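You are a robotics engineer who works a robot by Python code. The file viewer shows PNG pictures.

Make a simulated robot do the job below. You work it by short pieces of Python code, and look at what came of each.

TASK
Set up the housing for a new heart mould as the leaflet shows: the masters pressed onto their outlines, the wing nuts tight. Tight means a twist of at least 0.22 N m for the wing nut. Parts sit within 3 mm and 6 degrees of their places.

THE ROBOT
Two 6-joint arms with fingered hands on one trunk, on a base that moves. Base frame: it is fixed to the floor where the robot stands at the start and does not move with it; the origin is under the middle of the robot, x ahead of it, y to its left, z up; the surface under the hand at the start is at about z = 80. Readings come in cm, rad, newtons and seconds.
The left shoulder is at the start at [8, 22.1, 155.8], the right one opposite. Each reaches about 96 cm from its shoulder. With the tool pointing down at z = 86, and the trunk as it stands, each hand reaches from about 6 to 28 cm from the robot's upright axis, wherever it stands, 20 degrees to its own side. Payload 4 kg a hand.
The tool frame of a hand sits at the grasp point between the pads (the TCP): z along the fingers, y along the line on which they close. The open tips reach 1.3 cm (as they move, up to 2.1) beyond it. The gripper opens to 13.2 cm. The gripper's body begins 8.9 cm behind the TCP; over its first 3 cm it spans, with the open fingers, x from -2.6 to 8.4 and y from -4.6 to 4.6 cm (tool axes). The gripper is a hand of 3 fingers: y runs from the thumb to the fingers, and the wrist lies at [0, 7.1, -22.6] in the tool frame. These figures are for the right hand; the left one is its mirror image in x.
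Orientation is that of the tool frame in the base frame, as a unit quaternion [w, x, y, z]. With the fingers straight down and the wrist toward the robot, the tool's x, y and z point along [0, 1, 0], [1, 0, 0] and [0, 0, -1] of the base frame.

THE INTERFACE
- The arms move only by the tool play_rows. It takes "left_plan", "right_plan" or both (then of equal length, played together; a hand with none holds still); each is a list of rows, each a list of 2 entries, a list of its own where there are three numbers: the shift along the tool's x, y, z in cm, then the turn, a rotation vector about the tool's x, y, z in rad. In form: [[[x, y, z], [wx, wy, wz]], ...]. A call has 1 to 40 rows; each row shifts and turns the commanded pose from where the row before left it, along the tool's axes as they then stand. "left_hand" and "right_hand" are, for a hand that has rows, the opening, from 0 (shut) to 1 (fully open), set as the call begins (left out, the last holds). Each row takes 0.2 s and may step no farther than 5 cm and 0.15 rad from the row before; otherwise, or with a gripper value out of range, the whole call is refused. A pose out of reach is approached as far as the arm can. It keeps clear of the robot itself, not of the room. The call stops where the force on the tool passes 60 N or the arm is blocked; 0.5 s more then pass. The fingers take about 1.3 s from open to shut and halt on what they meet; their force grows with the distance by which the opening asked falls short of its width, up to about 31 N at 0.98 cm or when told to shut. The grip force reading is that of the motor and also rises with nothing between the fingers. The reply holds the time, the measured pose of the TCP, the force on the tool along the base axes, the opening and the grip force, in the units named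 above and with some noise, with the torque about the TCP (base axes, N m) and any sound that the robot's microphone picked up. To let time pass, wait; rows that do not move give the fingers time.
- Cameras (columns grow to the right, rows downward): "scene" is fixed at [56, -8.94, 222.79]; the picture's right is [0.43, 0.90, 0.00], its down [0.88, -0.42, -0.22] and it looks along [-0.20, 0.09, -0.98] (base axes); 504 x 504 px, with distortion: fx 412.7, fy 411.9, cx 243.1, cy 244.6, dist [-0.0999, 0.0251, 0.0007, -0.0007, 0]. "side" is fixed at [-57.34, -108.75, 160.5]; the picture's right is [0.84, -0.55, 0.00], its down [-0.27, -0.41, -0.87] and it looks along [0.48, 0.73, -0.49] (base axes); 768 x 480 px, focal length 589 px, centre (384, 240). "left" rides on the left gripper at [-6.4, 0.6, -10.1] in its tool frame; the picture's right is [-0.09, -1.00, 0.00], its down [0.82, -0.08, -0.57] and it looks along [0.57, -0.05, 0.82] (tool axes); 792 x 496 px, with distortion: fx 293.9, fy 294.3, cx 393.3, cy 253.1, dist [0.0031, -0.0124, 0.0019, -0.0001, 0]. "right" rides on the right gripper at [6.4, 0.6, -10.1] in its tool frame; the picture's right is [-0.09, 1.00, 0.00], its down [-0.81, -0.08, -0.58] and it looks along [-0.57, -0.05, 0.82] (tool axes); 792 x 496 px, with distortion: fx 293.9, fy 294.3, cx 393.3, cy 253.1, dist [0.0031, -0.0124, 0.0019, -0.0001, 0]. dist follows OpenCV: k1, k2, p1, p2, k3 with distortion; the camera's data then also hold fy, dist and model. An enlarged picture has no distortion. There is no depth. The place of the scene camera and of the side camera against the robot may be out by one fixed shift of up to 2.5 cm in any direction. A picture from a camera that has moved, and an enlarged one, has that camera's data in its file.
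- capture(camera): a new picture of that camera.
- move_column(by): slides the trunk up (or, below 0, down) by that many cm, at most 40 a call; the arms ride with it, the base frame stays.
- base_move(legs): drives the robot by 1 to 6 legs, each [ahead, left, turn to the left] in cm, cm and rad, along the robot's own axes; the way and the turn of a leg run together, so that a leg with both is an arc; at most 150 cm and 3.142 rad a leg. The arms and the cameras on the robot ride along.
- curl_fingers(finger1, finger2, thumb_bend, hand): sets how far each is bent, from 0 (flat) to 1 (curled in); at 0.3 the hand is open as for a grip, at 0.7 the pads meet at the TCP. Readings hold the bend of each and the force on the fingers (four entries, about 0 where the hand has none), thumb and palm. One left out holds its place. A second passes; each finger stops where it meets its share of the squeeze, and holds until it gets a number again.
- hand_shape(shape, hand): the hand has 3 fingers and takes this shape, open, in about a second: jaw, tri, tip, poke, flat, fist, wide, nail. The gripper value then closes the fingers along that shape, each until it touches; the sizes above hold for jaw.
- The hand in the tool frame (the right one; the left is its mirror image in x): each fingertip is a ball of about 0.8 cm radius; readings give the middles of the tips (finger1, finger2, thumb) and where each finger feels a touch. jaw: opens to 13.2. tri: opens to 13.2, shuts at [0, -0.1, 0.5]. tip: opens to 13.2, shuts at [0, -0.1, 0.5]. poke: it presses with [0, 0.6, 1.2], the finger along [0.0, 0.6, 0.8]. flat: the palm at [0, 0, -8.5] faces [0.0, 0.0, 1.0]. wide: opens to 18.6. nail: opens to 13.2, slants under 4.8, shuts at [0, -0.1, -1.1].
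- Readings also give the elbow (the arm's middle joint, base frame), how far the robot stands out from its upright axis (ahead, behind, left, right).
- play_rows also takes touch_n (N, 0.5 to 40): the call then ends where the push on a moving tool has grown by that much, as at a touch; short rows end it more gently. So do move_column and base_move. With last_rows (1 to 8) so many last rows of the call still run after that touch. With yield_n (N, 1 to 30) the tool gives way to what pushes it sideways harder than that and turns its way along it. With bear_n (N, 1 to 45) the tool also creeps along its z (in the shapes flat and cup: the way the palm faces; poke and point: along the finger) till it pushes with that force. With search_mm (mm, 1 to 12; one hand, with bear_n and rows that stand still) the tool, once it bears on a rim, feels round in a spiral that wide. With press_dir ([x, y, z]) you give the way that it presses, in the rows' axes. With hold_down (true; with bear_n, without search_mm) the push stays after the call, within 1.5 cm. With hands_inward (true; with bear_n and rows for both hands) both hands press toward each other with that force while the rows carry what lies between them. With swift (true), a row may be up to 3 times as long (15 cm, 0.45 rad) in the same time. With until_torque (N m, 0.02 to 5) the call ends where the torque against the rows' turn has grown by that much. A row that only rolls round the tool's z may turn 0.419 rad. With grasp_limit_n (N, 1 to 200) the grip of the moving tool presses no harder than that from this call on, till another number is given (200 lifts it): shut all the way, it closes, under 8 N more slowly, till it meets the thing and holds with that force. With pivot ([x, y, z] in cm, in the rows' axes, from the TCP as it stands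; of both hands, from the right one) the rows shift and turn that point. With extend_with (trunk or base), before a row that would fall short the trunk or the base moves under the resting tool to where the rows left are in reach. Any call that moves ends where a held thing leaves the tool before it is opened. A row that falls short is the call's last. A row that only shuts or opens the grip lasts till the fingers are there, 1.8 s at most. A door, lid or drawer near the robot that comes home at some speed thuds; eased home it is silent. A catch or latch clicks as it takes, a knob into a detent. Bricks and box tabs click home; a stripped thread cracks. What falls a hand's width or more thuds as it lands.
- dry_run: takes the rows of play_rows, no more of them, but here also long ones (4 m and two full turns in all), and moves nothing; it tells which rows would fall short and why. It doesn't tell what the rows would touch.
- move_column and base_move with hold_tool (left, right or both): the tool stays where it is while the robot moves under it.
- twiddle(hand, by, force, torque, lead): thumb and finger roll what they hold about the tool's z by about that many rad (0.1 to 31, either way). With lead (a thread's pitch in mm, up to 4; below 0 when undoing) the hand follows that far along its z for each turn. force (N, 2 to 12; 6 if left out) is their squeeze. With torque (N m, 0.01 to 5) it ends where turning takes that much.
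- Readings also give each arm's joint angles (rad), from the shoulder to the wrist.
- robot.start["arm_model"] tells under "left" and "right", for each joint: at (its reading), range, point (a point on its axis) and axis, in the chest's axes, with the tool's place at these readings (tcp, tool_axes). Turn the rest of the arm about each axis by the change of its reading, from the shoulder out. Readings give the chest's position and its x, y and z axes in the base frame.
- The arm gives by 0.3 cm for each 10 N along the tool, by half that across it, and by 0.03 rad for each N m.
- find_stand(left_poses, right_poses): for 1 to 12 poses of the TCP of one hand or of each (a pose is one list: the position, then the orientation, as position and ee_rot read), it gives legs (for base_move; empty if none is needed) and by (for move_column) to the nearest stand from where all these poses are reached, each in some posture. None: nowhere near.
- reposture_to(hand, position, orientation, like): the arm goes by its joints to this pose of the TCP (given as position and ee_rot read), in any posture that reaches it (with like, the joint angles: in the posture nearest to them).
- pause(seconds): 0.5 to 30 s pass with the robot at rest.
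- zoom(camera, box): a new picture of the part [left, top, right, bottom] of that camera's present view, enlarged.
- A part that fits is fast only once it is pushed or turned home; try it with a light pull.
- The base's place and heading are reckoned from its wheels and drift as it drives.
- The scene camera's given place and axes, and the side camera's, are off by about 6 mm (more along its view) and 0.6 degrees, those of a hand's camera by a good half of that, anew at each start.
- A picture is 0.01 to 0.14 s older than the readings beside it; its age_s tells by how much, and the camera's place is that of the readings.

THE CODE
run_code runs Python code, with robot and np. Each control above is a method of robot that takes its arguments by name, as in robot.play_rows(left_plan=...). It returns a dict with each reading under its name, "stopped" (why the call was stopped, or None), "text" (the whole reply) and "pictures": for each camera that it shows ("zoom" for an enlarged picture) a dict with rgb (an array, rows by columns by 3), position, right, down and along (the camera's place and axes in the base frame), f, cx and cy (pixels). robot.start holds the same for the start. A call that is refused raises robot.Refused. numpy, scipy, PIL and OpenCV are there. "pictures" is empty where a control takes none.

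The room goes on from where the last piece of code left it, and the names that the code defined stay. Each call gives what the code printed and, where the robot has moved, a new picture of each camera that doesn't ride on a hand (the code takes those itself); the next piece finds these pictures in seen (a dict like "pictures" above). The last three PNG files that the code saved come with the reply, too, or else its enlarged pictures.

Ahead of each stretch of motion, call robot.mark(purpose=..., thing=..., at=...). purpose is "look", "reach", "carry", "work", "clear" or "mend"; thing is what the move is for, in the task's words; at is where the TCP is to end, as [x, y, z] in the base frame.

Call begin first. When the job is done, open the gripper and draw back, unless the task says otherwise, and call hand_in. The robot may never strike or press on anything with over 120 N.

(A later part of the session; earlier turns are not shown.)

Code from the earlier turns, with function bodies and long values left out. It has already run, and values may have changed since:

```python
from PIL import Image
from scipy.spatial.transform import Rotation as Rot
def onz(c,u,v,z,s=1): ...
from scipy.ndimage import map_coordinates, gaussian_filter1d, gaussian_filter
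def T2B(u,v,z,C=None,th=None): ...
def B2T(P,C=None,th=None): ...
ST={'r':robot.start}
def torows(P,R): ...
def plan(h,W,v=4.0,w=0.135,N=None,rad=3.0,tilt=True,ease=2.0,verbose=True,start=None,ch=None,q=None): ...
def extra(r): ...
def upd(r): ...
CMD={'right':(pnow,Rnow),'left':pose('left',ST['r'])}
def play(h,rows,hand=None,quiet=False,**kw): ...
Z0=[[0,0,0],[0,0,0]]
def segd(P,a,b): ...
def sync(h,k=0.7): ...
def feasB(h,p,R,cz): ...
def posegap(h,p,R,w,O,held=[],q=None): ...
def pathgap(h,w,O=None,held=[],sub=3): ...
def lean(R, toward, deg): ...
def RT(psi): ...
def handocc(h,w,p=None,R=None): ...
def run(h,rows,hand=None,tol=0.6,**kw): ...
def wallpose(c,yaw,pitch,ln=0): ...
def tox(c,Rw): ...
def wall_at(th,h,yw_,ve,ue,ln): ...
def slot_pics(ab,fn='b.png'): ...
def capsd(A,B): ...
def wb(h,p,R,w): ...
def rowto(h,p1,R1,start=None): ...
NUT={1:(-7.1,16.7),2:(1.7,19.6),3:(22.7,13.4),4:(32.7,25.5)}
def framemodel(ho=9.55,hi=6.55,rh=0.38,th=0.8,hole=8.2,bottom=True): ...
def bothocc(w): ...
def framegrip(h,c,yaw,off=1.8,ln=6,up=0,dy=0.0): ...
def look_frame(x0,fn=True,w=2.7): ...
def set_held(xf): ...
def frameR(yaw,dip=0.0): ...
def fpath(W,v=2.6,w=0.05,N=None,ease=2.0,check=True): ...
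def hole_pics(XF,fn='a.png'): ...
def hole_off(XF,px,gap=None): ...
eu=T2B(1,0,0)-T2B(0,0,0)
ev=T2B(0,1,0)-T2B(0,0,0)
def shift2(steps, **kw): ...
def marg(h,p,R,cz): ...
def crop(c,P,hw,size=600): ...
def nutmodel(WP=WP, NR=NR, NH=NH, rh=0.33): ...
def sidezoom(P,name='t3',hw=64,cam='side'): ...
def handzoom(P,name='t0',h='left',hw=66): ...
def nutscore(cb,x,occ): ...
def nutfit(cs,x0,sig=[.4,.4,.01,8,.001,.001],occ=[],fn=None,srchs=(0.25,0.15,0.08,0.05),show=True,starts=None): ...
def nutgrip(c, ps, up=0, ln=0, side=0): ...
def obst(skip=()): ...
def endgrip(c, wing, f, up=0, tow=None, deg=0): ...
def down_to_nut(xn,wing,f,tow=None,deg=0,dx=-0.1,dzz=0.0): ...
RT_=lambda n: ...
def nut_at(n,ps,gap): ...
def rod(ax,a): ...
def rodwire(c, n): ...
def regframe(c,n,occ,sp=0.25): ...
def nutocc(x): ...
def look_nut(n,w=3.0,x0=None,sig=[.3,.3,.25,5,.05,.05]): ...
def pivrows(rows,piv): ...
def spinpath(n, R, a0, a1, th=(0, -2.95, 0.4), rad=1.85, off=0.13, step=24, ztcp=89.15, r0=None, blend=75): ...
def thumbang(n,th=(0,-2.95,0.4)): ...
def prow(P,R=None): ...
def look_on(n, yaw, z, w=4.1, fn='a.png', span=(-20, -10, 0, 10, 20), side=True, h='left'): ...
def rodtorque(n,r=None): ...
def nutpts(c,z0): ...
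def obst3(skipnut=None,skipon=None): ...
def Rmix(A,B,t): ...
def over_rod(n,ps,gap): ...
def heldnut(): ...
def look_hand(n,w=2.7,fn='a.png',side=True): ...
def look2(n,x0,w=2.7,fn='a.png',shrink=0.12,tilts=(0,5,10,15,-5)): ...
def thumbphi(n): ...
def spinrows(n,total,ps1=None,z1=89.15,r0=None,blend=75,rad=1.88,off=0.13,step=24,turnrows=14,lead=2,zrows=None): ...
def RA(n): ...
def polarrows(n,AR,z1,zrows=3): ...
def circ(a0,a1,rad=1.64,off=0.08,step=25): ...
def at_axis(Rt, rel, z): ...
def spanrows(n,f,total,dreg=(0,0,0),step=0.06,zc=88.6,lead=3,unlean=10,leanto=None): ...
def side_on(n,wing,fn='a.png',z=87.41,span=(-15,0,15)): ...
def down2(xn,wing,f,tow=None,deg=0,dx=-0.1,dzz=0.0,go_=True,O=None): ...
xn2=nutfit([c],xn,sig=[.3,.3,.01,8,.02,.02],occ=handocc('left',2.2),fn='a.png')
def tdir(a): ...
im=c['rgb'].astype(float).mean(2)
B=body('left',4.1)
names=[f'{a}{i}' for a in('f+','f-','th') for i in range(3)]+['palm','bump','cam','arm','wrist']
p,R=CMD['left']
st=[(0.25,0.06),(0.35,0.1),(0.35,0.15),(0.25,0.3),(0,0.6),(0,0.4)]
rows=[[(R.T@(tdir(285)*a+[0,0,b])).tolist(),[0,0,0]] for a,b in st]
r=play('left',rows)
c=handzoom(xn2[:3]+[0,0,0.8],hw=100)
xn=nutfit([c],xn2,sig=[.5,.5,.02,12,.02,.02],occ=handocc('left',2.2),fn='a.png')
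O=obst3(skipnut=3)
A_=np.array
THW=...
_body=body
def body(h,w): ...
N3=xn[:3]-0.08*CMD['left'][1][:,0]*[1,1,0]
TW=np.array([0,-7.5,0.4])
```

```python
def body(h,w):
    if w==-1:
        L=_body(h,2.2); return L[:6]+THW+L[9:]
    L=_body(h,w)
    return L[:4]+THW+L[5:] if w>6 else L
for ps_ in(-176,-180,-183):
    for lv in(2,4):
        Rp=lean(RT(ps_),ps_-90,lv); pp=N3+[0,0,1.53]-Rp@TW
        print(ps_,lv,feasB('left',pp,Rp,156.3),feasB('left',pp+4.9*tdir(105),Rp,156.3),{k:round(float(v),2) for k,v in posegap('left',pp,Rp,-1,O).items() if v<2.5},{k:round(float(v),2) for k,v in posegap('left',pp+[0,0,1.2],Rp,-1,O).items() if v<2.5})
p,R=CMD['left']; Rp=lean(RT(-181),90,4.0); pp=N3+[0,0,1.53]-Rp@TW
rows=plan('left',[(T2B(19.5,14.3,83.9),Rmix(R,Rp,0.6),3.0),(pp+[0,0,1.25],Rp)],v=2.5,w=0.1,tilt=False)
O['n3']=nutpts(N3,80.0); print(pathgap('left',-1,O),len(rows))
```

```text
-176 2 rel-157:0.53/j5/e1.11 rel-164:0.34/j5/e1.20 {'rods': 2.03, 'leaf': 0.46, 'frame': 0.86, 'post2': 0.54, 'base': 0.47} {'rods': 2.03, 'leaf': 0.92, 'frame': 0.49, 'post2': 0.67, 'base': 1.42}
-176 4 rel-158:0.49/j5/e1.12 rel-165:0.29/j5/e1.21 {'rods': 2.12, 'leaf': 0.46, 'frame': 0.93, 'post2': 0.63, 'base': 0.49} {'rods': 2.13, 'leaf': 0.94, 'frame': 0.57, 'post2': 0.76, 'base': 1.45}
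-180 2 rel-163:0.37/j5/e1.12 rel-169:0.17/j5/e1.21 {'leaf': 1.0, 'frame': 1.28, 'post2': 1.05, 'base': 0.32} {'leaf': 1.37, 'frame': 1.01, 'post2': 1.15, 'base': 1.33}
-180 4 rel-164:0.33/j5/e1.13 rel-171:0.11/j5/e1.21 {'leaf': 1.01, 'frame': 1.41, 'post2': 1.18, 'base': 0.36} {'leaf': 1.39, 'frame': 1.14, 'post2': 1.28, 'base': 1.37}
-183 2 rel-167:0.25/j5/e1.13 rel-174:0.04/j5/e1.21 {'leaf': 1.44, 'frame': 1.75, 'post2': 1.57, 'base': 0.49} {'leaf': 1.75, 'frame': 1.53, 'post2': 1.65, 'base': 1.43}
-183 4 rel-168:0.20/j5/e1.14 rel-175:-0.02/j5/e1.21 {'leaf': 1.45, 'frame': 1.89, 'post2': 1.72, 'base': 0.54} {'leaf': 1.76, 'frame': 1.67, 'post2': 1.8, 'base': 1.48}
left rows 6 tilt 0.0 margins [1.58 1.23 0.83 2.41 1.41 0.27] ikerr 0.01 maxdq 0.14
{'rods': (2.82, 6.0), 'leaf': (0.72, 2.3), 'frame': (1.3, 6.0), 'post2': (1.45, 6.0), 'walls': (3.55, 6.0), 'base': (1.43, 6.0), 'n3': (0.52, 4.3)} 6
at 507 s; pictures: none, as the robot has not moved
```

```python
Rp=lean(lean(RT(-181.5),90,3.5),0,2.0); pp=N3+[0,0,1.53]-Rp@TW
robot.mark(purpose='mend',thing='wing nut',at=pp.round(2).tolist())
r=upd(robot.curl_fingers(thumb_bend=0.3,hand='left')); print(r['left_fingertips'],r['left_bend'],extra(r))
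TW=np.array([0,r['left_fingertips'][2][1],r['left_fingertips'][2][2]]); pp=N3+[0,0,1.53]-Rp@TW
rows=plan('left',[(T2B(19.3,14.6,84.0),Rmix(R,Rp,0.65),3.0),(pp+[0,0,1.25],Rp)],v=2.5,w=0.1,tilt=False)
print(pathgap('left',-1,O),len(rows),posegap('left',pp,Rp,-1,O)['base'])
r=run('left',rows); sync('left'); p,R=CMD['left']
c=handzoom(N3+[0,0,1.5],hw=90); xn=nutfit([c],np.r_[N3,xn[3],0,0],sig=[.4,.4,.02,8,.01,.01],occ=[(p+R@a,p+R@b,r_) for a,b,r_ in THW],fn='a.png')
Image.fromarray(c['rgb']).resize((1584,996),Image.LANCZOS).save('b.png')
print(r['left_fingertips'],'nut in tool',(R.T@(xn[:3]+[0,0,1.5]-p)).round(2))
```

```text
[[-1.12, 1.85, 0.57], [1.24, 1.93, 0.48], [-0.02, -5.67, 0.61]] [0.63, 0.63, 0.37] []
left rows 6 tilt 0.0 margins [1.6  1.3  0.83 2.41 1.38 0.22] ikerr 0.01 maxdq 0.15
{'leaf': (0.88, 2.7), 'frame': (2.77, 6.0), 'post2': (2.99, 6.0), 'base': (2.92, 6.0), 'n3': (0.4, 6.0)} 6 2.175776795619777
t=510.7 left p=[76.37 -4.88 83.47] psi=169.5 zax=[-0.043 -0.051] F=[-0.1, -0.2, -0.6] T=[0.02, -0.01, 0.03] w=8.01 g=0.1 cz=156.29
nut [22.82 12.34 80.  ] yaw -103.3 tilt [0.3 0.2] scores [np.float64(2.2), np.float64(2.19), np.float64(2.19), np.float64(2.18)]
[[-1.12, 1.85, 0.57], [1.24, 1.93, 0.48], [0.11, -7.51, 0.37]] nut in tool [-0.14 -5.68  1.82]
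at 511 s; pictures: scene, side, a.png, b.png
```

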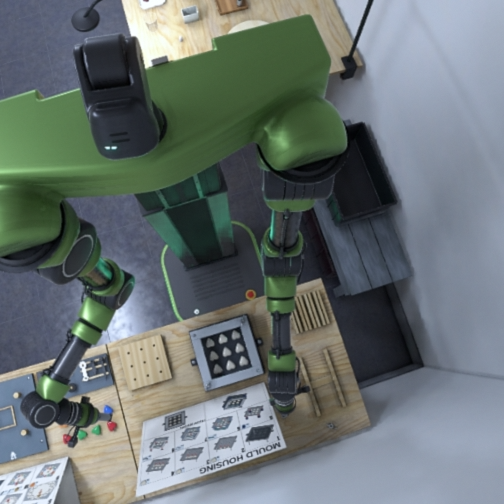

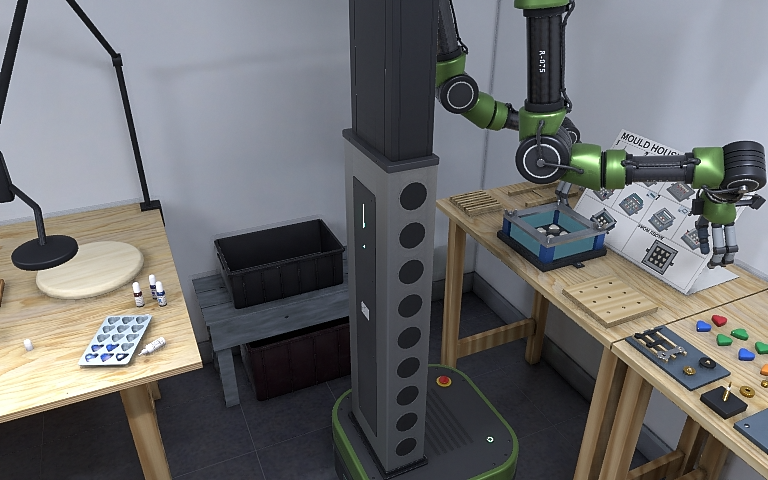

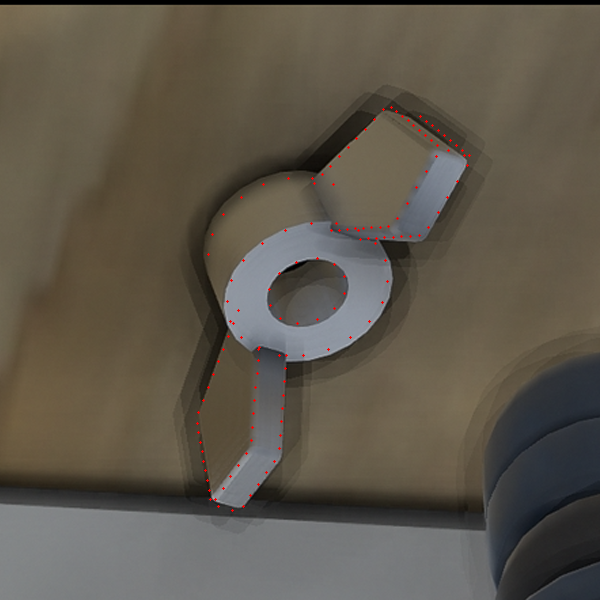

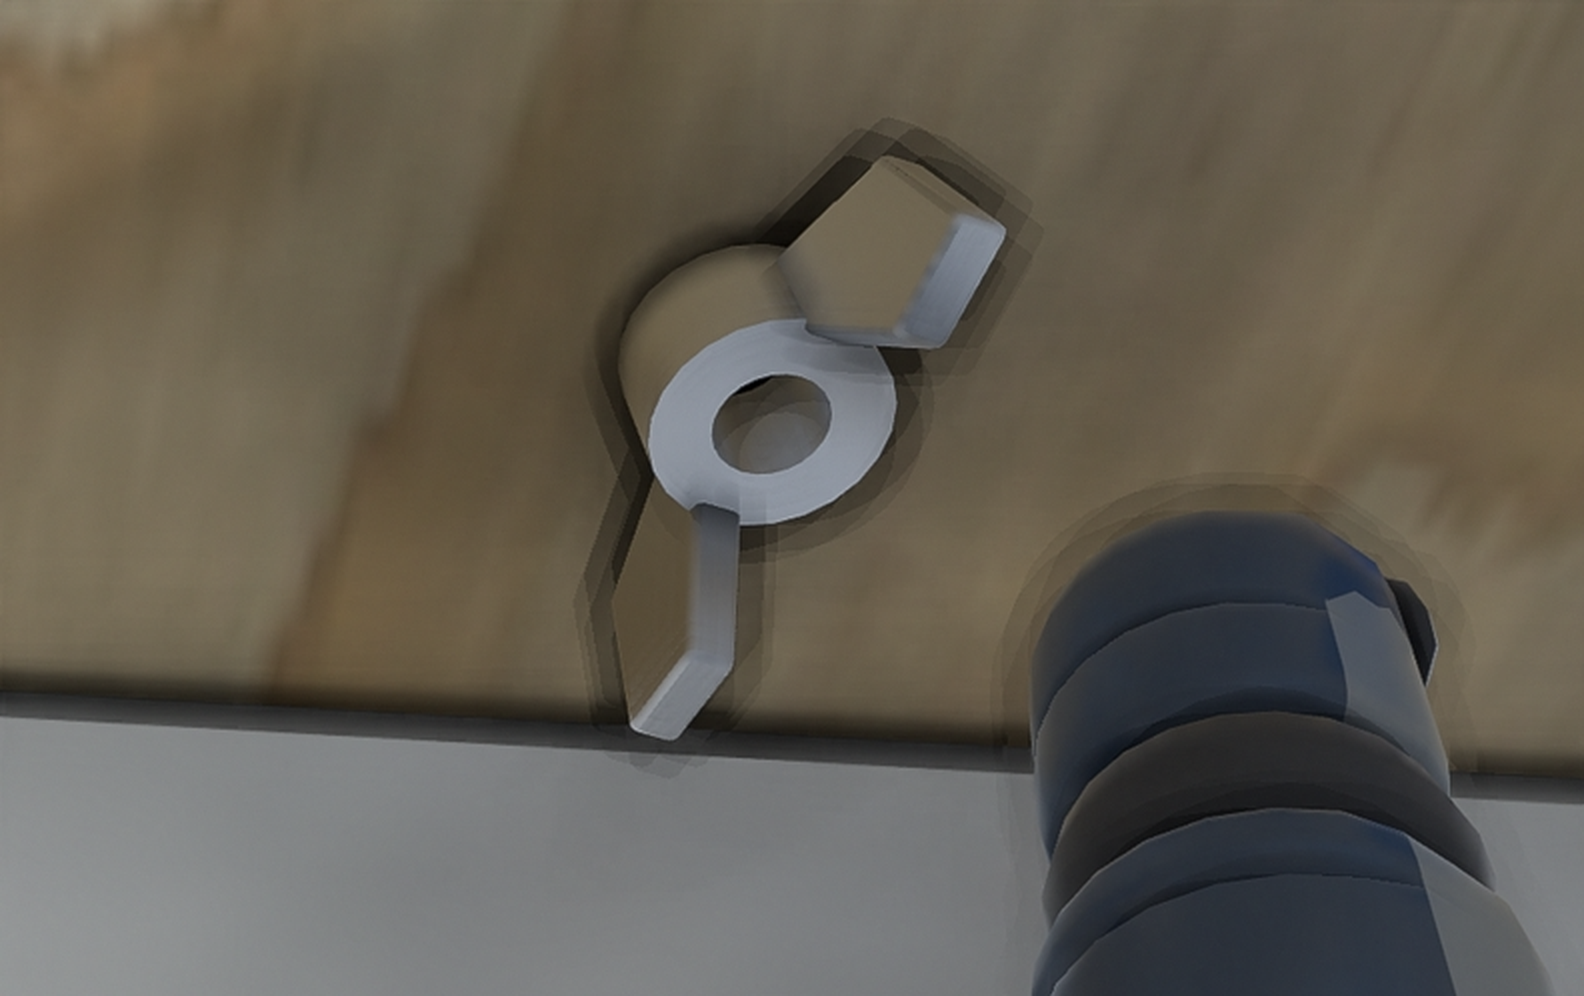

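```python
TW=np.array([0.04,-7.5,0.38]); p,R=CMD['left']; N3=xn[:3]-0.1*R[:,0]*[1,1,0]
pp=N3+[0,0,1.53]-R@TW; d=pp-p; print(d.round(2),{k:round(float(v),2) for k,v in posegap('left',pp,R,-1,O).items() if v<2.5})
st=[(0.3,0.05),(0.45,0.15),(0.25,0.3),(0,0.35),(0,0.25),(0,0.15)]; H=-d[2]-sum(b for a,b in st); st+=[(0,(H+0.2)/3)]*3
r=play('left',[[(R.T@(d*[a,a,0]-[0,0,b])).tolist(),[0,0,0]] for a,b in st],touch_n=2.0)
print(r['left_finger forces'],r['left_fingertips'],r.get('left_touch')); sync('left'); p,R=CMD['left']; print('ball height',(p+R@TW)[2]-80)
def thumbocc(): 
    p,R=CMD['left']; return [(p+R@a,p+R@b,r_) for a,b,r_ in THW]
c=handzoom(N3+[0,0,1.0],hw=90); xn2=nutfit([c],xn,sig=[.4,.4,.02,8,.05,.05],occ=thumbocc(),fn='a.png')
print('nut in tool',(R.T@(xn2[:3]+[0,0,1.5]-p)).round(2))
```

```text
[-1.8   0.53 -1.36] {'leaf': 1.47, 'frame': 1.8, 'post2': 1.69, 'base': 0.78, 'n3': 0.07}
t=513.3 left p=[74.65 -4.43 82.36] psi=169.4 zax=[-0.043 -0.051] F=[0.5, -0.2, 0.7] T=[-0.01, -0.05, -0.01] w=8.08 g=0.1 cz=156.29
    ["stopped in row 9 (left hand): the force on the tool changed by as much as was asked; the commanded pose now lies on the row's line, as far along as the tool got"]
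[0.0, 0.0, 0.0, 0.1, 0.5, 0.0] [[-1.12, 1.85, 0.57], [1.24, 1.93, 0.48], [-0.04, -7.54, 0.34]] [None, None, [-0.26, -7.76, 1.1]]
ball height 1.6743480226609648
nut [22.97 12.35 80.  ] yaw -102.3 tilt [2.8 0.9] scores [np.float64(2.37), np.float64(2.37), np.float64(2.37), np.float64(2.36)]
nut in tool [ 0.1  -7.6   0.55]
at 513 s; pictures: scene, side, a.png
```

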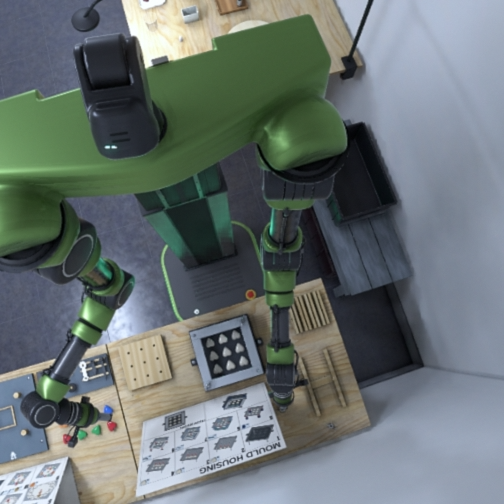

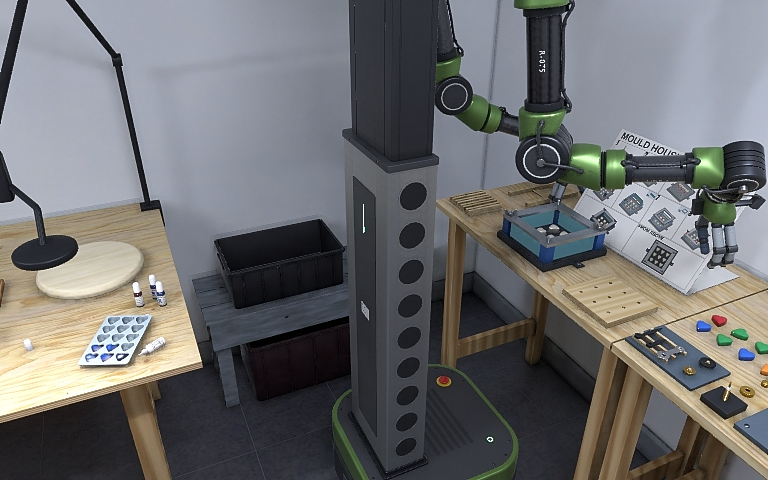

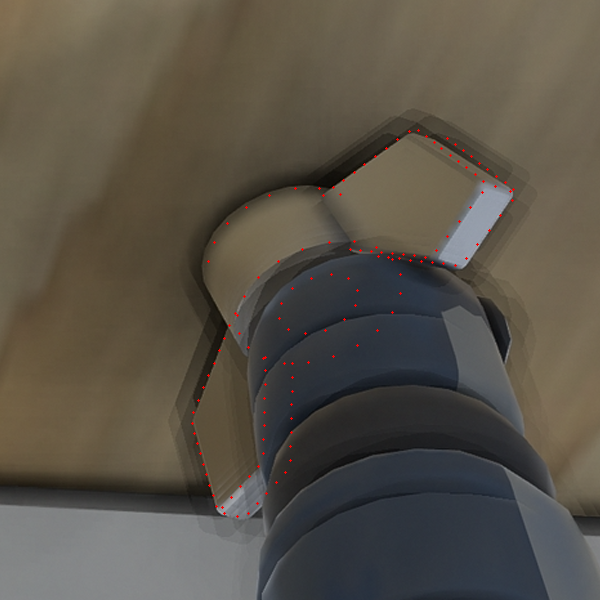

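```python
pb=p.copy()
rows=[Z0,Z0]+[[(R.T@(tdir(85)*s)).tolist(),[0,0,0]] for s in(0.15,0.25,0.25,0.15)]
r=play('left',rows,bear_n=2.0); print(r['left_finger forces'],r['left_fingertips'],r.get('left_touch'))
p,R=CMD['left']; print('moved',(B2T(p)-B2T(pb)).round(2),'ball height',(p+R@TW)[2]-80)
x0=xn2.copy(); x0[:2]+=(p-pb)[:2]; x0[4:]=0
c=handzoom(x0[:3]+[0,0,1.0],hw=90); xn3=nutfit([c],x0,sig=[.5,.5,.1,12,.2,.2],occ=thumbocc(),fn='a.png')
print('nut in tool',(R.T@(xn3[:3]+[0,0,1.5]-p)).round(2))
```

```text
t=514.9 left p=[74.63 -3.56 82.1 ] psi=169.4 zax=[-0.036 -0.053] F=[0.3, -0.5, 2.6] T=[-0.09, -0.2, -0.04] w=8.23 g=1.6 cz=156.3
[0.0, 0.1, 0.0, 0.0, 3.0, 0.0] [[-1.12, 1.85, 0.57], [1.24, 1.93, 0.48], [0.0, -7.81, 0.3]] [None, None, [0.11, -7.69, 0.84]]
moved [-0.02  0.8  -0.15] ball height 1.573894970913102
nut [23.04 12.85 80.01] yaw -100.7 tilt [-8.3  1.7] scores [np.float64(1.71), np.float64(1.71), np.float64(1.68), np.float64(1.59)]
nut in tool [ 0.38 -7.69  0.46]
at 515 s; pictures: scene, side, a.png
```

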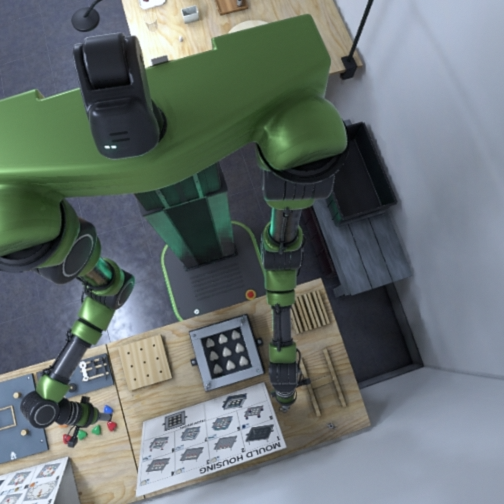

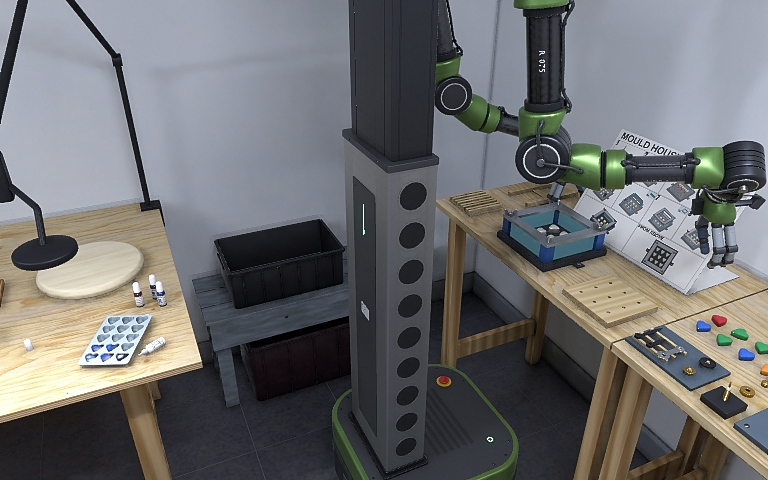

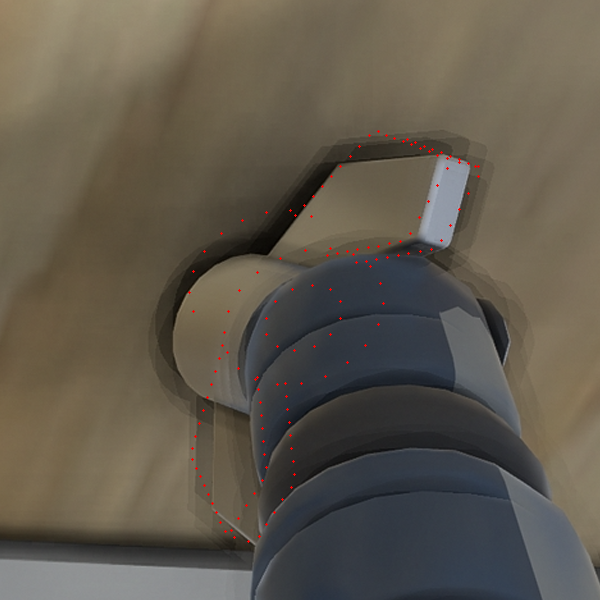

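```python
N3=np.r_[xn2[:2]-0.1*R[:2,0],80.0]; print(B2T(N3))
O=obst3(skipnut=3); O['leaf']=O['leaf']-0.1*ev
O['base']=np.array([T2B(u_,v_,z_) for z_ in(80.5,81.9) for u_,v_ in[(a,10.9) for a in np.arange(-11,11.1,0.3)]+[(10.9,a) for a in np.arange(-11,11.1,0.3)]])
# dense leaflet edge and face near its left edge
O['leaf']=np.vstack([O['leaf']]+[[T2B(13.8+0.54*h_,v_,80+h_) for h_ in np.arange(0,26.5,0.3) for v_ in(9.7,9.2,8.6,8.0)]]+[[T2B(u_,9.7,80.3) for u_ in np.arange(13.8,31,0.3)]])
def body(h,w):
    if w<0:
        L=_body(h,-w); return L[:6]+THW+L[9:]
    L=_body(h,w)
    return L[:4]+THW+L[5:] if w>6 else L
res=[]
for ps_ in(-178,-181,-184,-187):
  for lv in(0,3,6,9):
    for lu in(2,4,6,8):
      for w_ in(2.2,3.2,4.2,5.2):
        Rp=lean(lean(RT(ps_),90,lv),0,lu); pp=N3+1.72*tdir(301)+[0,0,0.98]-Rp@TW
        g=posegap('left',pp,Rp,-w_,{k:O[k] for k in('leaf','frame','post2','base')}); g2=posegap('left',pp+[0,0,1.7],Rp,-w_,{k:O[k] for k in('leaf','frame','post2','base')})
        low=(pp+Rp@[-1.2,0.8+w_/2,0.5])[2]-1.0-80
        res.append((min(min(g.values()),min(g2.values()),low+0.3),ps_,lv,lu,w_,{k:round(float(min(g[k],g2[k])),2) for k in g},round(low,2),pp,Rp))
res.sort(key=lambda a:-a[0]); k=0
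for a in res:
    m=marg('left',a[7],a[8],156.3)
    if m>0.06:
        print(a[:7],m); k+=1
        if k>12: break
```

```text
[22.978 12.452 80.   ]
(np.float64(0.47656845280815574), -181, 9, 6, 5.2, {'leaf': 0.48, 'frame': 1.18, 'post2': 1.1, 'base': 0.85}, np.float64(0.78)) 0.14
(np.float64(0.44019111155641233), -181, 9, 6, 4.2, {'leaf': 0.44, 'frame': 1.47, 'post2': 1.54, 'base': 1.04}, np.float64(0.73)) 0.14
(np.float64(0.4127548717822669), -181, 9, 4, 5.2, {'leaf': 0.62, 'frame': 1.06, 'post2': 1.03, 'base': 0.41}, np.float64(0.4)) 0.16
(np.float64(0.3839604707482289), -184, 6, 4, 4.2, {'leaf': 0.38, 'frame': 1.61, 'post2': 1.53, 'base': 0.55}, np.float64(0.37)) 0.11
(np.float64(0.37322794604261667), -178, 9, 4, 5.2, {'leaf': 0.37, 'frame': 0.82, 'post2': 0.82, 'base': 0.53}, np.float64(0.49)) 0.27
(np.float64(0.3376747858541229), -181, 9, 8, 4.2, {'leaf': 0.34, 'frame': 1.65, 'post2': 1.74, 'base': 1.45}, np.float64(1.09)) 0.13
(np.float64(0.3376747858541229), -181, 9, 8, 5.2, {'leaf': 0.34, 'frame': 1.29, 'post2': 1.2, 'base': 1.24}, np.float64(1.15)) 0.13
(np.float64(0.32152428131165767), -187, 3, 2, 2.2, {'leaf': 0.32, 'frame': 2.06, 'post2': 2.09, 'base': 1.2}, np.float64(0.06)) 0.08
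(np.float64(0.32152428131165767), -187, 3, 2, 3.2, {'leaf': 0.32, 'frame': 1.86, 'post2': 1.89, 'base': 0.7}, np.float64(0.07)) 0.08
(np.float64(0.30322015187662354), -181, 9, 4, 4.2, {'leaf': 0.3, 'frame': 1.38, 'post2': 1.31, 'base': 0.66}, np.float64(0.36)) 0.16
(np.float64(0.2993872735516463), -184, 6, 4, 5.2, {'leaf': 0.38, 'frame': 1.33, 'post2': 1.28, 'base': 0.3}, np.float64(0.41)) 0.11
(np.float64(0.27671371213007223), -178, 9, 4, 4.2, {'leaf': 0.28, 'frame': 1.14, 'post2': 1.1, 'base': 0.78}, np.float64(0.45)) 0.27
(np.float64(0.25765470525546363), -187, 3, 2, 4.2, {'leaf': 0.32, 'frame': 1.7, 'post2': 1.71, 'base': 0.26}, np.float64(0.08)) 0.08
at 515 s; pictures: none, as the robot has not moved
```

```python
def parts(p_,R_,w_,Q,lim=1.2):
    B=body('left',w_); nm=[f'{a}{i}' for a in('f+','f-','th') for i in range(3)]+['palm','bump','cam','arm','wrist']; Qt=(Q-p_)@R_
    return {n:round(float((segd(Qt,a,b)-r_).min()),2) for n,(a,b,r_) in zip(nm,B) if (segd(Qt,a,b)-r_).min()<lim}
for ps_,lv,lu in((-186.5,3.5,3.5),(-186,4,4),(-185.5,5,4.5),(-187,3,4)):
    Rp=lean(lean(RT(ps_),90,lv),0,lu); pp=N3+1.72*tdir(302)+[0,0,1.0]-Rp@TW
    print(ps_,lv,lu,feasB('left',pp,Rp,156.3),parts(pp,Rp,-2.2,O['leaf']),parts(pp+[0,0,1.7],Rp,-2.2,O['leaf']),parts(pp,Rp,-2.2,O['base']),'low',round((pp+Rp@[-1.2,1.9,0.5])[2]-81.0,2))
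```

```text
-186.5 3.5 3.5 rel-172:0.07/j5/e1.04 {'f+0': 0.41, 'th0': 0.65, 'th2': 1.14, 'palm': 0.23} {'f+0': 0.7, 'th2': 1.04, 'palm': 0.78} {} low 0.3
-186 4 4 rel-171:0.07/j5/e1.04 {'f+0': 0.33, 'th0': 0.65, 'th2': 1.18, 'palm': 0.22} {'f+0': 0.66, 'th2': 1.08, 'palm': 0.76} {} low 0.37
-185.5 5 4.5 rel-171:0.07/j5/e1.04 {'f+0': 0.26, 'th0': 0.65, 'palm': 0.31} {'f+0': 0.62, 'th2': 1.19, 'palm': 0.82} {} low 0.42
-187 3 4 rel-172:0.06/j5/e1.04 {'f+0': 0.5, 'th0': 0.65, 'th2': 1.11, 'palm': 0.14} {'f+0': 0.79, 'th2': 1.01, 'palm': 0.69} {} low 0.4
at 515 s; pictures: none, as the robot has not moved
```

```python
p,R=CMD['left']; Rp=lean(lean(RT(-186.5),90,4),0,3.5)
b0=p+R@TW
Bs=[b0,b0+0.25*tdir(265),b0+0.55*tdir(265)+[0,0,0.02],b0+0.8*tdir(265)+[0,0,0.12],N3+[0,0,2.05],N3+0.7*tdir(345)+[0,0,2.15],N3+1.45*tdir(330)+[0,0,2.1],N3+0.98*eu-1.38*ev+[0,0,1.95]]
Rs=[Rmix(R,Rp,a) for a in(0,0,0,0,0.15,0.5,0.85,1)]; P=np.array([b-r_@TW for b,r_ in zip(Bs,Rs)]); ST['path_left']=(P,Rot.from_matrix(Rs),None)
print(pathgap('left',-2.2,O))
rows=torows(P,Rot.from_matrix(Rs))
robot.mark(purpose='mend',thing='wing nut',at=P[-1].round(2).tolist())
r=run('left',rows); sync('left'); p,R=CMD['left']; print(r['left_finger forces'],r['left_fingertips'])
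c=handzoom(N3+[0,0,1.0],hw=90); xn=nutfit([c],np.r_[N3,xn2[3],0,0],sig=[.4,.4,.02,8,.02,.02],occ=thumbocc(),fn='a.png')
print('ball minus nut (u,v,z)',(B2T(p+R@np.array(r['left_fingertips'][2]))-B2T(xn[:3]-0.1*R[:,0])).round(2))
cs=sidezoom(T2B(17,11,86),hw=40,cam='scene'); Image.fromarray(cs['rgb']).resize((900,900),Image.LANCZOS).save('b.png')
cs=sidezoom(T2B(14,10,85),hw=40); Image.fromarray(cs['rgb']).resize((1536,960),Image.LANCZOS).save('c.png')
```

```text
{'rods': (3.13, 3.0), 'leaf': (0.57, 7.0), 'frame': (1.75, 3.0), 'post2': (1.66, 3.0), 'walls': (3.78, 3.0), 'base': (0.87, 3.0)}
t=517.0 left p=[75.53 -5.27 82.7 ] psi=164.7 zax=[-0.079 -0.055] F=[0.5, -0.1, 0.3] T=[0.0, -0.02, -0.02] w=8.16 g=0.0 cz=156.3
[0.0, 0.0, 0.0, 0.0, 0.1, 0.0] [[-1.12, 1.85, 0.57], [1.24, 1.93, 0.48], [0.02, -7.69, 0.29]]
nut [22.87 12.22 80.  ] yaw -102.8 tilt [1.5 0.6] scores [np.float64(2.2), np.float64(2.2), np.float64(2.19), np.float64(2.17)]
ball minus nut (u,v,z) [ 1.2  -1.23  1.93]
at 517 s; pictures: scene, side, a.png, b.png, c.png
```

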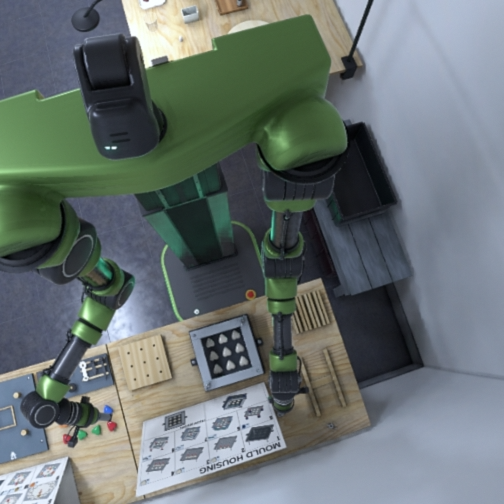

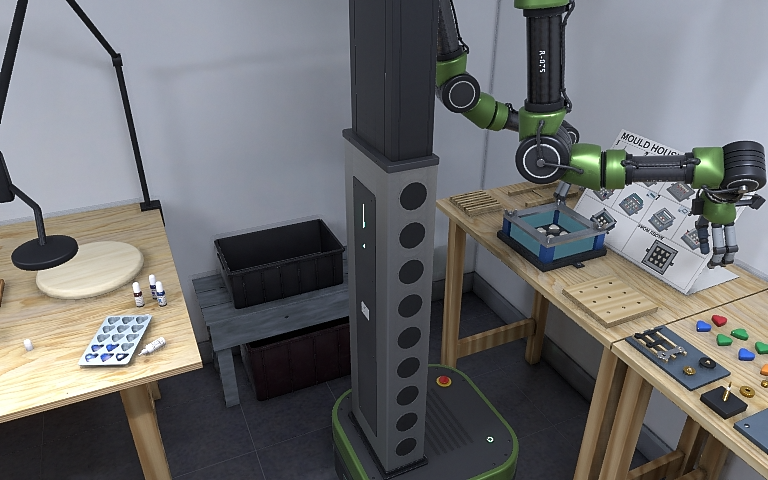

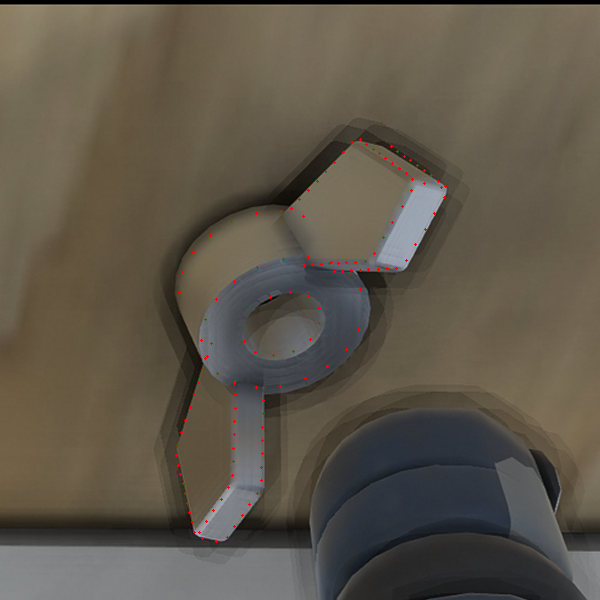

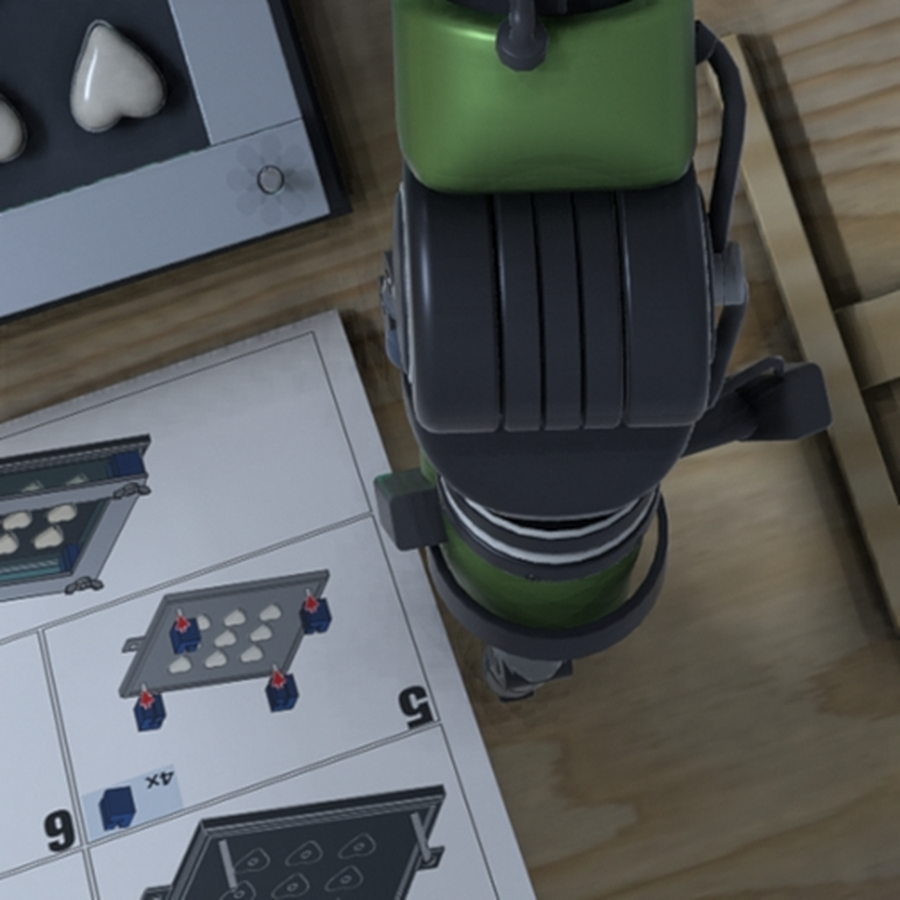

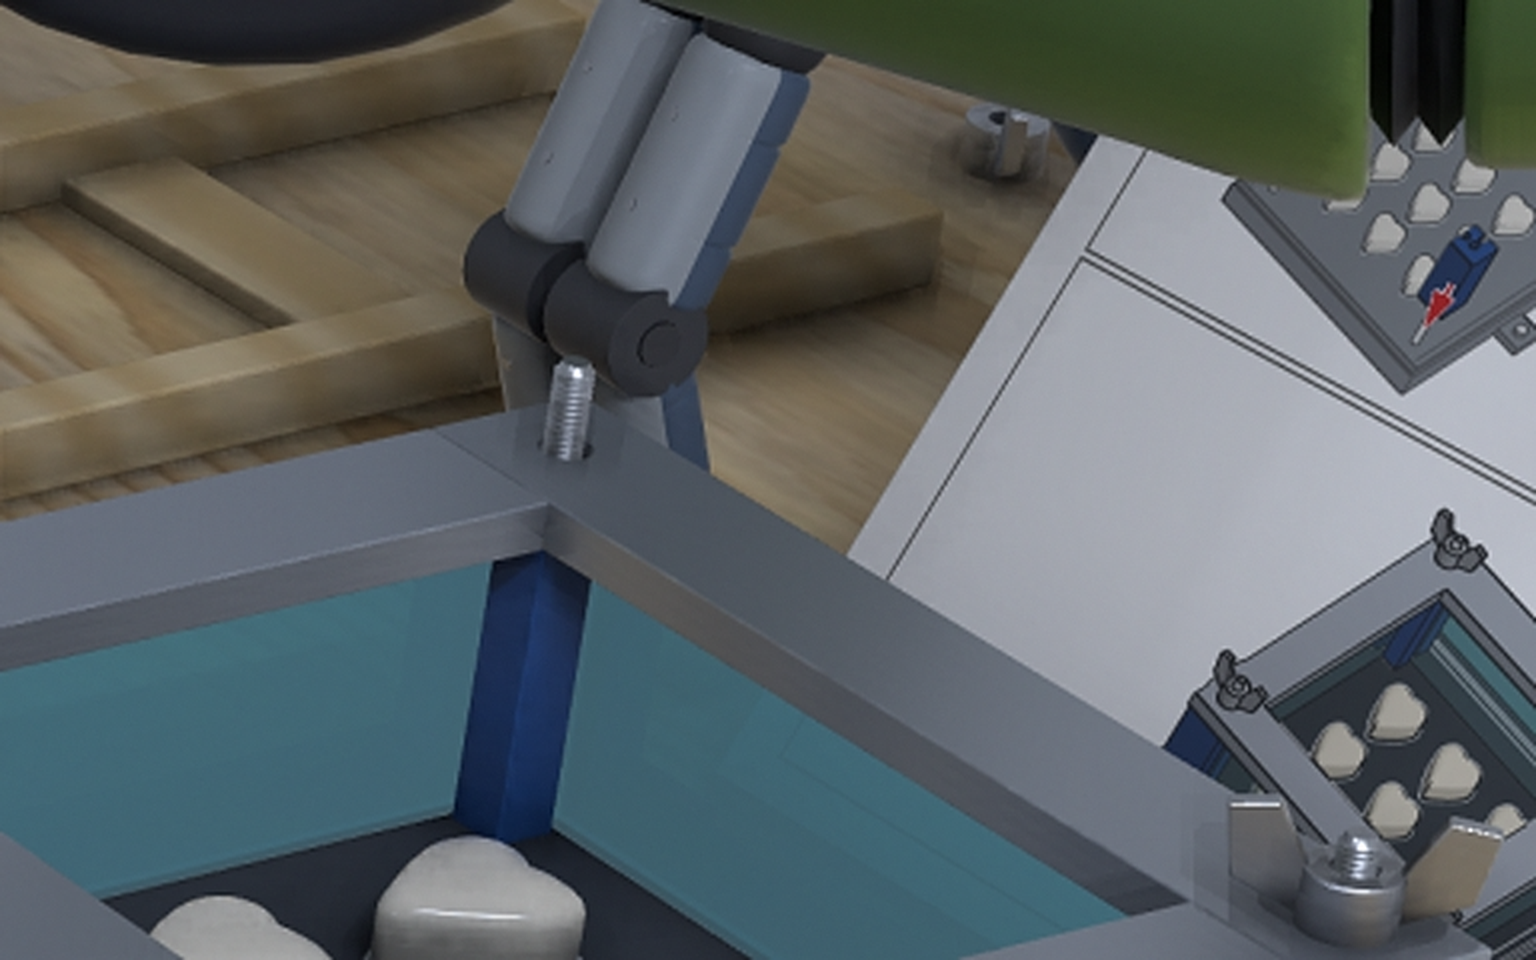

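```python
TW=np.array([0.02,-7.66,0.3]); p,R=CMD['left']; N3=np.r_[(xn[:3]-0.1*R[:,0])[:2],80.0]
def ballrows(Bs,dpsi=None):
    p,R=CMD['left']; dpsi=dpsi or [0]*len(Bs); Rs=[R]+[Rot.from_euler('z',a,degrees=True).as_matrix()@R for a in dpsi]
    P=np.array([p]+[b-r_@TW for b,r_ in zip(Bs,Rs[1:])]); ST['path_left']=(P,Rot.from_matrix(Rs),None); return torows(P,Rot.from_matrix(Rs)),P[-1]
B_=lambda u_,v_,z_:N3+u_*eu+v_*ev+[0,0,z_]
Bs=[B_(1.08,-1.33,1.6),B_(1.02,-1.36,1.25),B_(0.98,-1.36,1.02),B_(0.78,-1.33,0.98),B_(0.6,-1.2,0.98)]; Bs+=[Bs[-1]+tdir(104)*s for s in(0.35,0.75,1.15,1.5)]
rows,pe=ballrows(Bs,[0,0,0,0,0,0.3,0.8,1.4,2.0]); print(pathgap('left',-2.2,O),robot.dry_run(left_plan=rows)['text'].split('\n')[0])
robot.mark(purpose='mend',thing='wing nut',at=pe.round(2).tolist())
r=play('left',rows,touch_n=2.5); sync('left'); p,R=CMD['left']; print(r['left_finger forces'],r['left_fingertips'],r.get('left_touch'))
x0=xn.copy(); x0[:3]+=tdir(104)*1.55; x0[4:]=0
c=handzoom(x0[:3]+[0,0,1.0],hw=90); xn2=nutfit([c],x0,sig=[.5,.5,.05,15,.1,.1],occ=thumbocc(),fn='a.png',starts=[[a,b,0,y,0,0] for a in(-.25,0,.25) for b in(-.25,0,.25) for y in(-8,8)])
print('ball minus nut (u,v,z)',(B2T(p+R@np.array(r['left_fingertips'][2]))-B2T(xn2[:3]-0.1*R[:,0])).round(2))
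```

```text
{'rods': (3.39, 5.0), 'leaf': (0.33, 3.0), 'frame': (2.07, 5.0), 'post2': (1.89, 5.0), 'base': (0.89, 5.3)} every row is in reach
t=519.4 left p=[74.84 -3.93 81.87] psi=166.7 zax=[-0.078 -0.056] F=[-0.4, 0.4, -0.2] T=[-0.02, 0.01, -0.04] w=8.16 g=0.0 cz=156.3
[0.0, 0.0, 0.1, 0.0, 0.1, 0.1] [[-1.12, 1.85, 0.57], [1.24, 1.93, 0.48], [0.02, -7.69, 0.29]] None
nut [21.87 13.46 80.02] yaw -108.4 tilt [ 6.7 13.1] scores [np.float64(1.87), np.float64(1.63), np.float64(1.57), np.float64(1.54)]
ball minus nut (u,v,z) [ 1.31 -0.98  0.94]
at 519 s; pictures: scene, side, a.png
```

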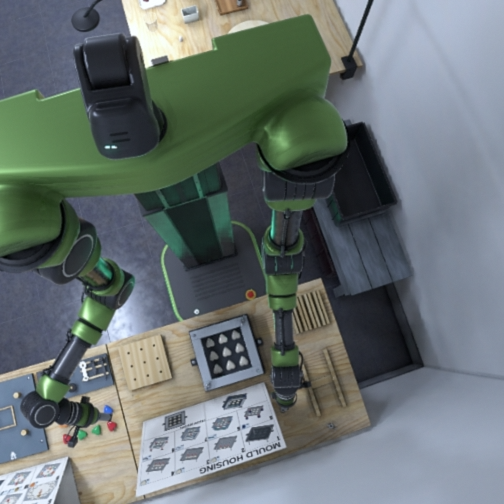

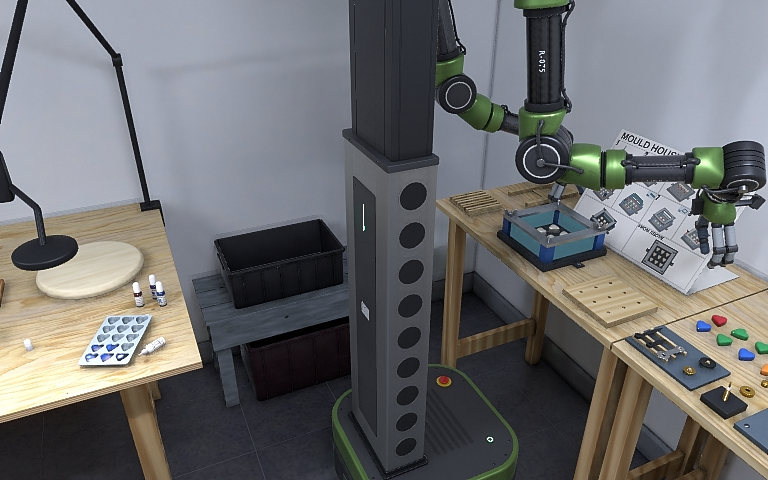

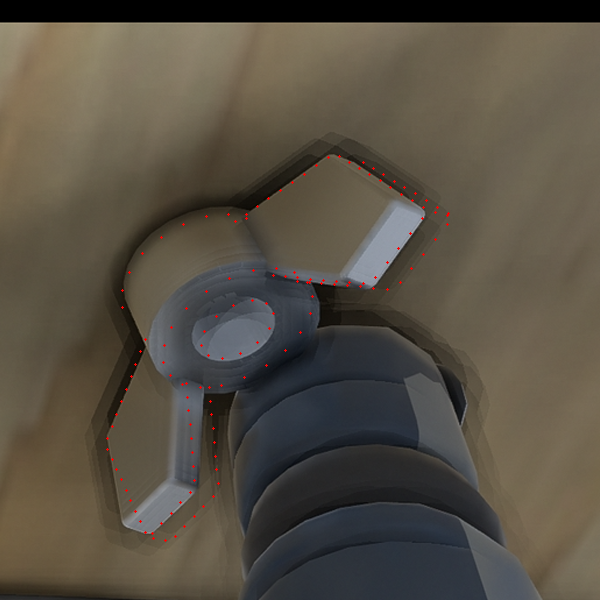

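```python
x0=xn2.copy(); x0[4:]=0; x0[2]=80; x0[:3]+=0.15*eu
xn2=nutfit([c],x0,sig=[.5,.5,.01,15,.001,.001],occ=thumbocc(),fn='a.png',starts=[[a,b,0,y,0,0] for a in(-.15,0,.15) for b in(-.15,0,.15) for y in(-5,5)])
d=B2T(p+R@np.array(r['left_fingertips'][2]))-B2T(xn2[:3]-0.1*R[:,0]); print('ball minus nut',d.round(2),np.hypot(*d[:2]),np.degrees(np.arctan2(d[1],d[0]))%360)
for u_,v_ in[(21.5,14.5),(21,15),(20.5,15.5),(20,16),(19.5,16.5),(21,16)]:
    out=[]
    for wing in(215,230,240,250):
        pg,Rg=endgrip(T2B(u_,v_,80),wing,1); g_=posegap('left',pg,Rg,4.1,{k:O[k] for k in('leaf','rest')})
        out.append(f"{wing}: m{marg('left',pg,Rg,156.3):.2f} leaf{g_['leaf']:.1f}")
    print(u_,v_,out)
```

```text
nut [22.   13.41 80.  ] yaw -108.1 tilt [0. 0.] scores [np.float64(2.18), np.float64(2.18), np.float64(2.17), np.float64(2.16)]
ball minus nut [ 1.18 -0.93  0.96] 1.503334010298802 321.61742841771604
21.5 14.5 ['215: m0.77 leaf0.6', '230: m0.70 leaf0.3', '240: m0.62 leaf0.2', '250: m0.51 leaf0.4']
21 15 ['215: m0.81 leaf1.1', '230: m0.74 leaf0.7', '240: m0.67 leaf0.2', '250: m0.57 leaf0.4']
20.5 15.5 ['215: m0.85 leaf1.6', '230: m0.78 leaf1.2', '240: m0.71 leaf0.6', '250: m0.63 leaf0.4']
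20 16 ['215: m0.87 leaf2.1', '230: m0.81 leaf1.8', '240: m0.75 leaf1.1', '250: m0.68 leaf0.6']
19.5 16.5 ['215: m0.85 leaf2.6', '230: m0.85 leaf2.4', '240: m0.79 leaf1.6', '250: m0.72 leaf1.0']
21 16 ['215: m0.82 leaf2.1', '230: m0.76 leaf1.7', '240: m0.69 leaf1.1', '250: m0.60 leaf1.0']
at 519 s; pictures: a.png
```

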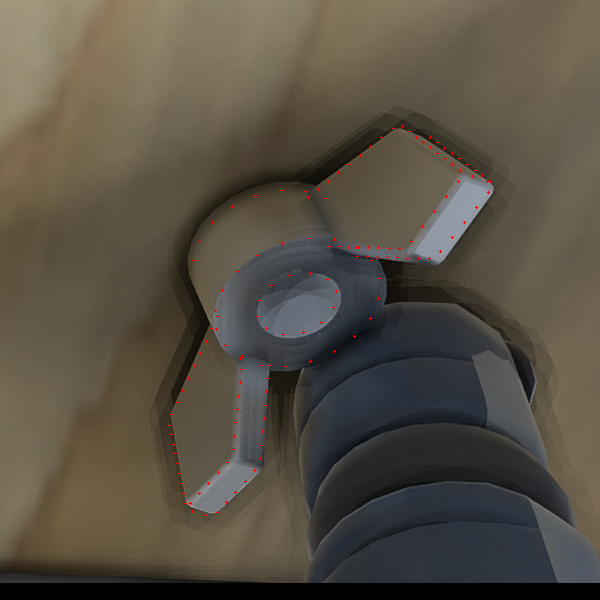

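```python
N3=np.r_[(xn2[:3]-0.1*R[:,0])[:2],80.0]
Bs=[B_(1.02,-1.25,0.98),B_(0.72,-1.45,0.98),B_(0.52,-1.42,0.98)]; Bs+=[Bs[-1]+tdir(113)*s for s in(0.35,0.8,1.25,1.65,1.95)]
rows,pe=ballrows(Bs,[-0.5,-1,-1,-0.5,0.3,1.2,2.0,2.8]); print(pathgap('left',-2.2,O),robot.dry_run(left_plan=rows)['text'].split('\n')[0])
robot.mark(purpose='mend',thing='wing nut',at=pe.round(2).tolist())
r=play('left',rows,touch_n=2.5); sync('left'); p,R=CMD['left']; print(r['left_finger forces'],r['left_fingertips'],r.get('left_touch'))
def find_pushed(x0):
    c=handzoom(x0[:3]+[0,0,1.0],hw=90); x=nutfit([c],x0,sig=[.6,.6,.01,25,.001,.001],occ=thumbocc(),fn='a.png',starts=[[a,b,0,y,0,0] for a in(-.45,-.15,.15,.45) for b in(-.3,0,.3) for y in(-30,-15,0)])
    p,R=CMD['left']; d=B2T(p+R@np.array(ST['r']['left_fingertips'][2]))-B2T(x[:3]-0.1*R[:,0]); print('ball minus nut',d.round(2),np.hypot(*d[:2]).round(2),(np.degrees(np.arctan2(d[1],d[0]))%360).round(1))
    return x
x0=xn2.copy(); x0[:3]+=tdir(113)*1.85; xn3=find_pushed(x0)
```

```text
{'rods': (3.41, 3.0), 'leaf': (1.6, 1.0), 'frame': (2.15, 3.0), 'post2': (2.01, 3.0), 'walls': (3.99, 3.0), 'base': (0.64, 3.0)} every row is in reach
t=521.5 left p=[73.76 -2.91 81.83] psi=169.7 zax=[-0.072 -0.063] F=[0.0, -0.6, -0.1] T=[0.01, 0.0, 0.01] w=8.16 g=0.0 cz=156.3
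[0.0, 0.0, 0.1, 0.0, 0.1, 0.0] [[-1.12, 1.85, 0.57], [1.24, 1.93, 0.48], [0.02, -7.69, 0.29]] None
nut [20.92 14.92 80.  ] yaw -116.4 tilt [0. 0.] scores [np.float64(2.07), np.float64(2.07), np.float64(2.07), np.float64(2.06)]
ball minus nut [ 0.96 -1.16  1.01] 1.5 309.8
at 522 s; pictures: scene, side, a.png
```

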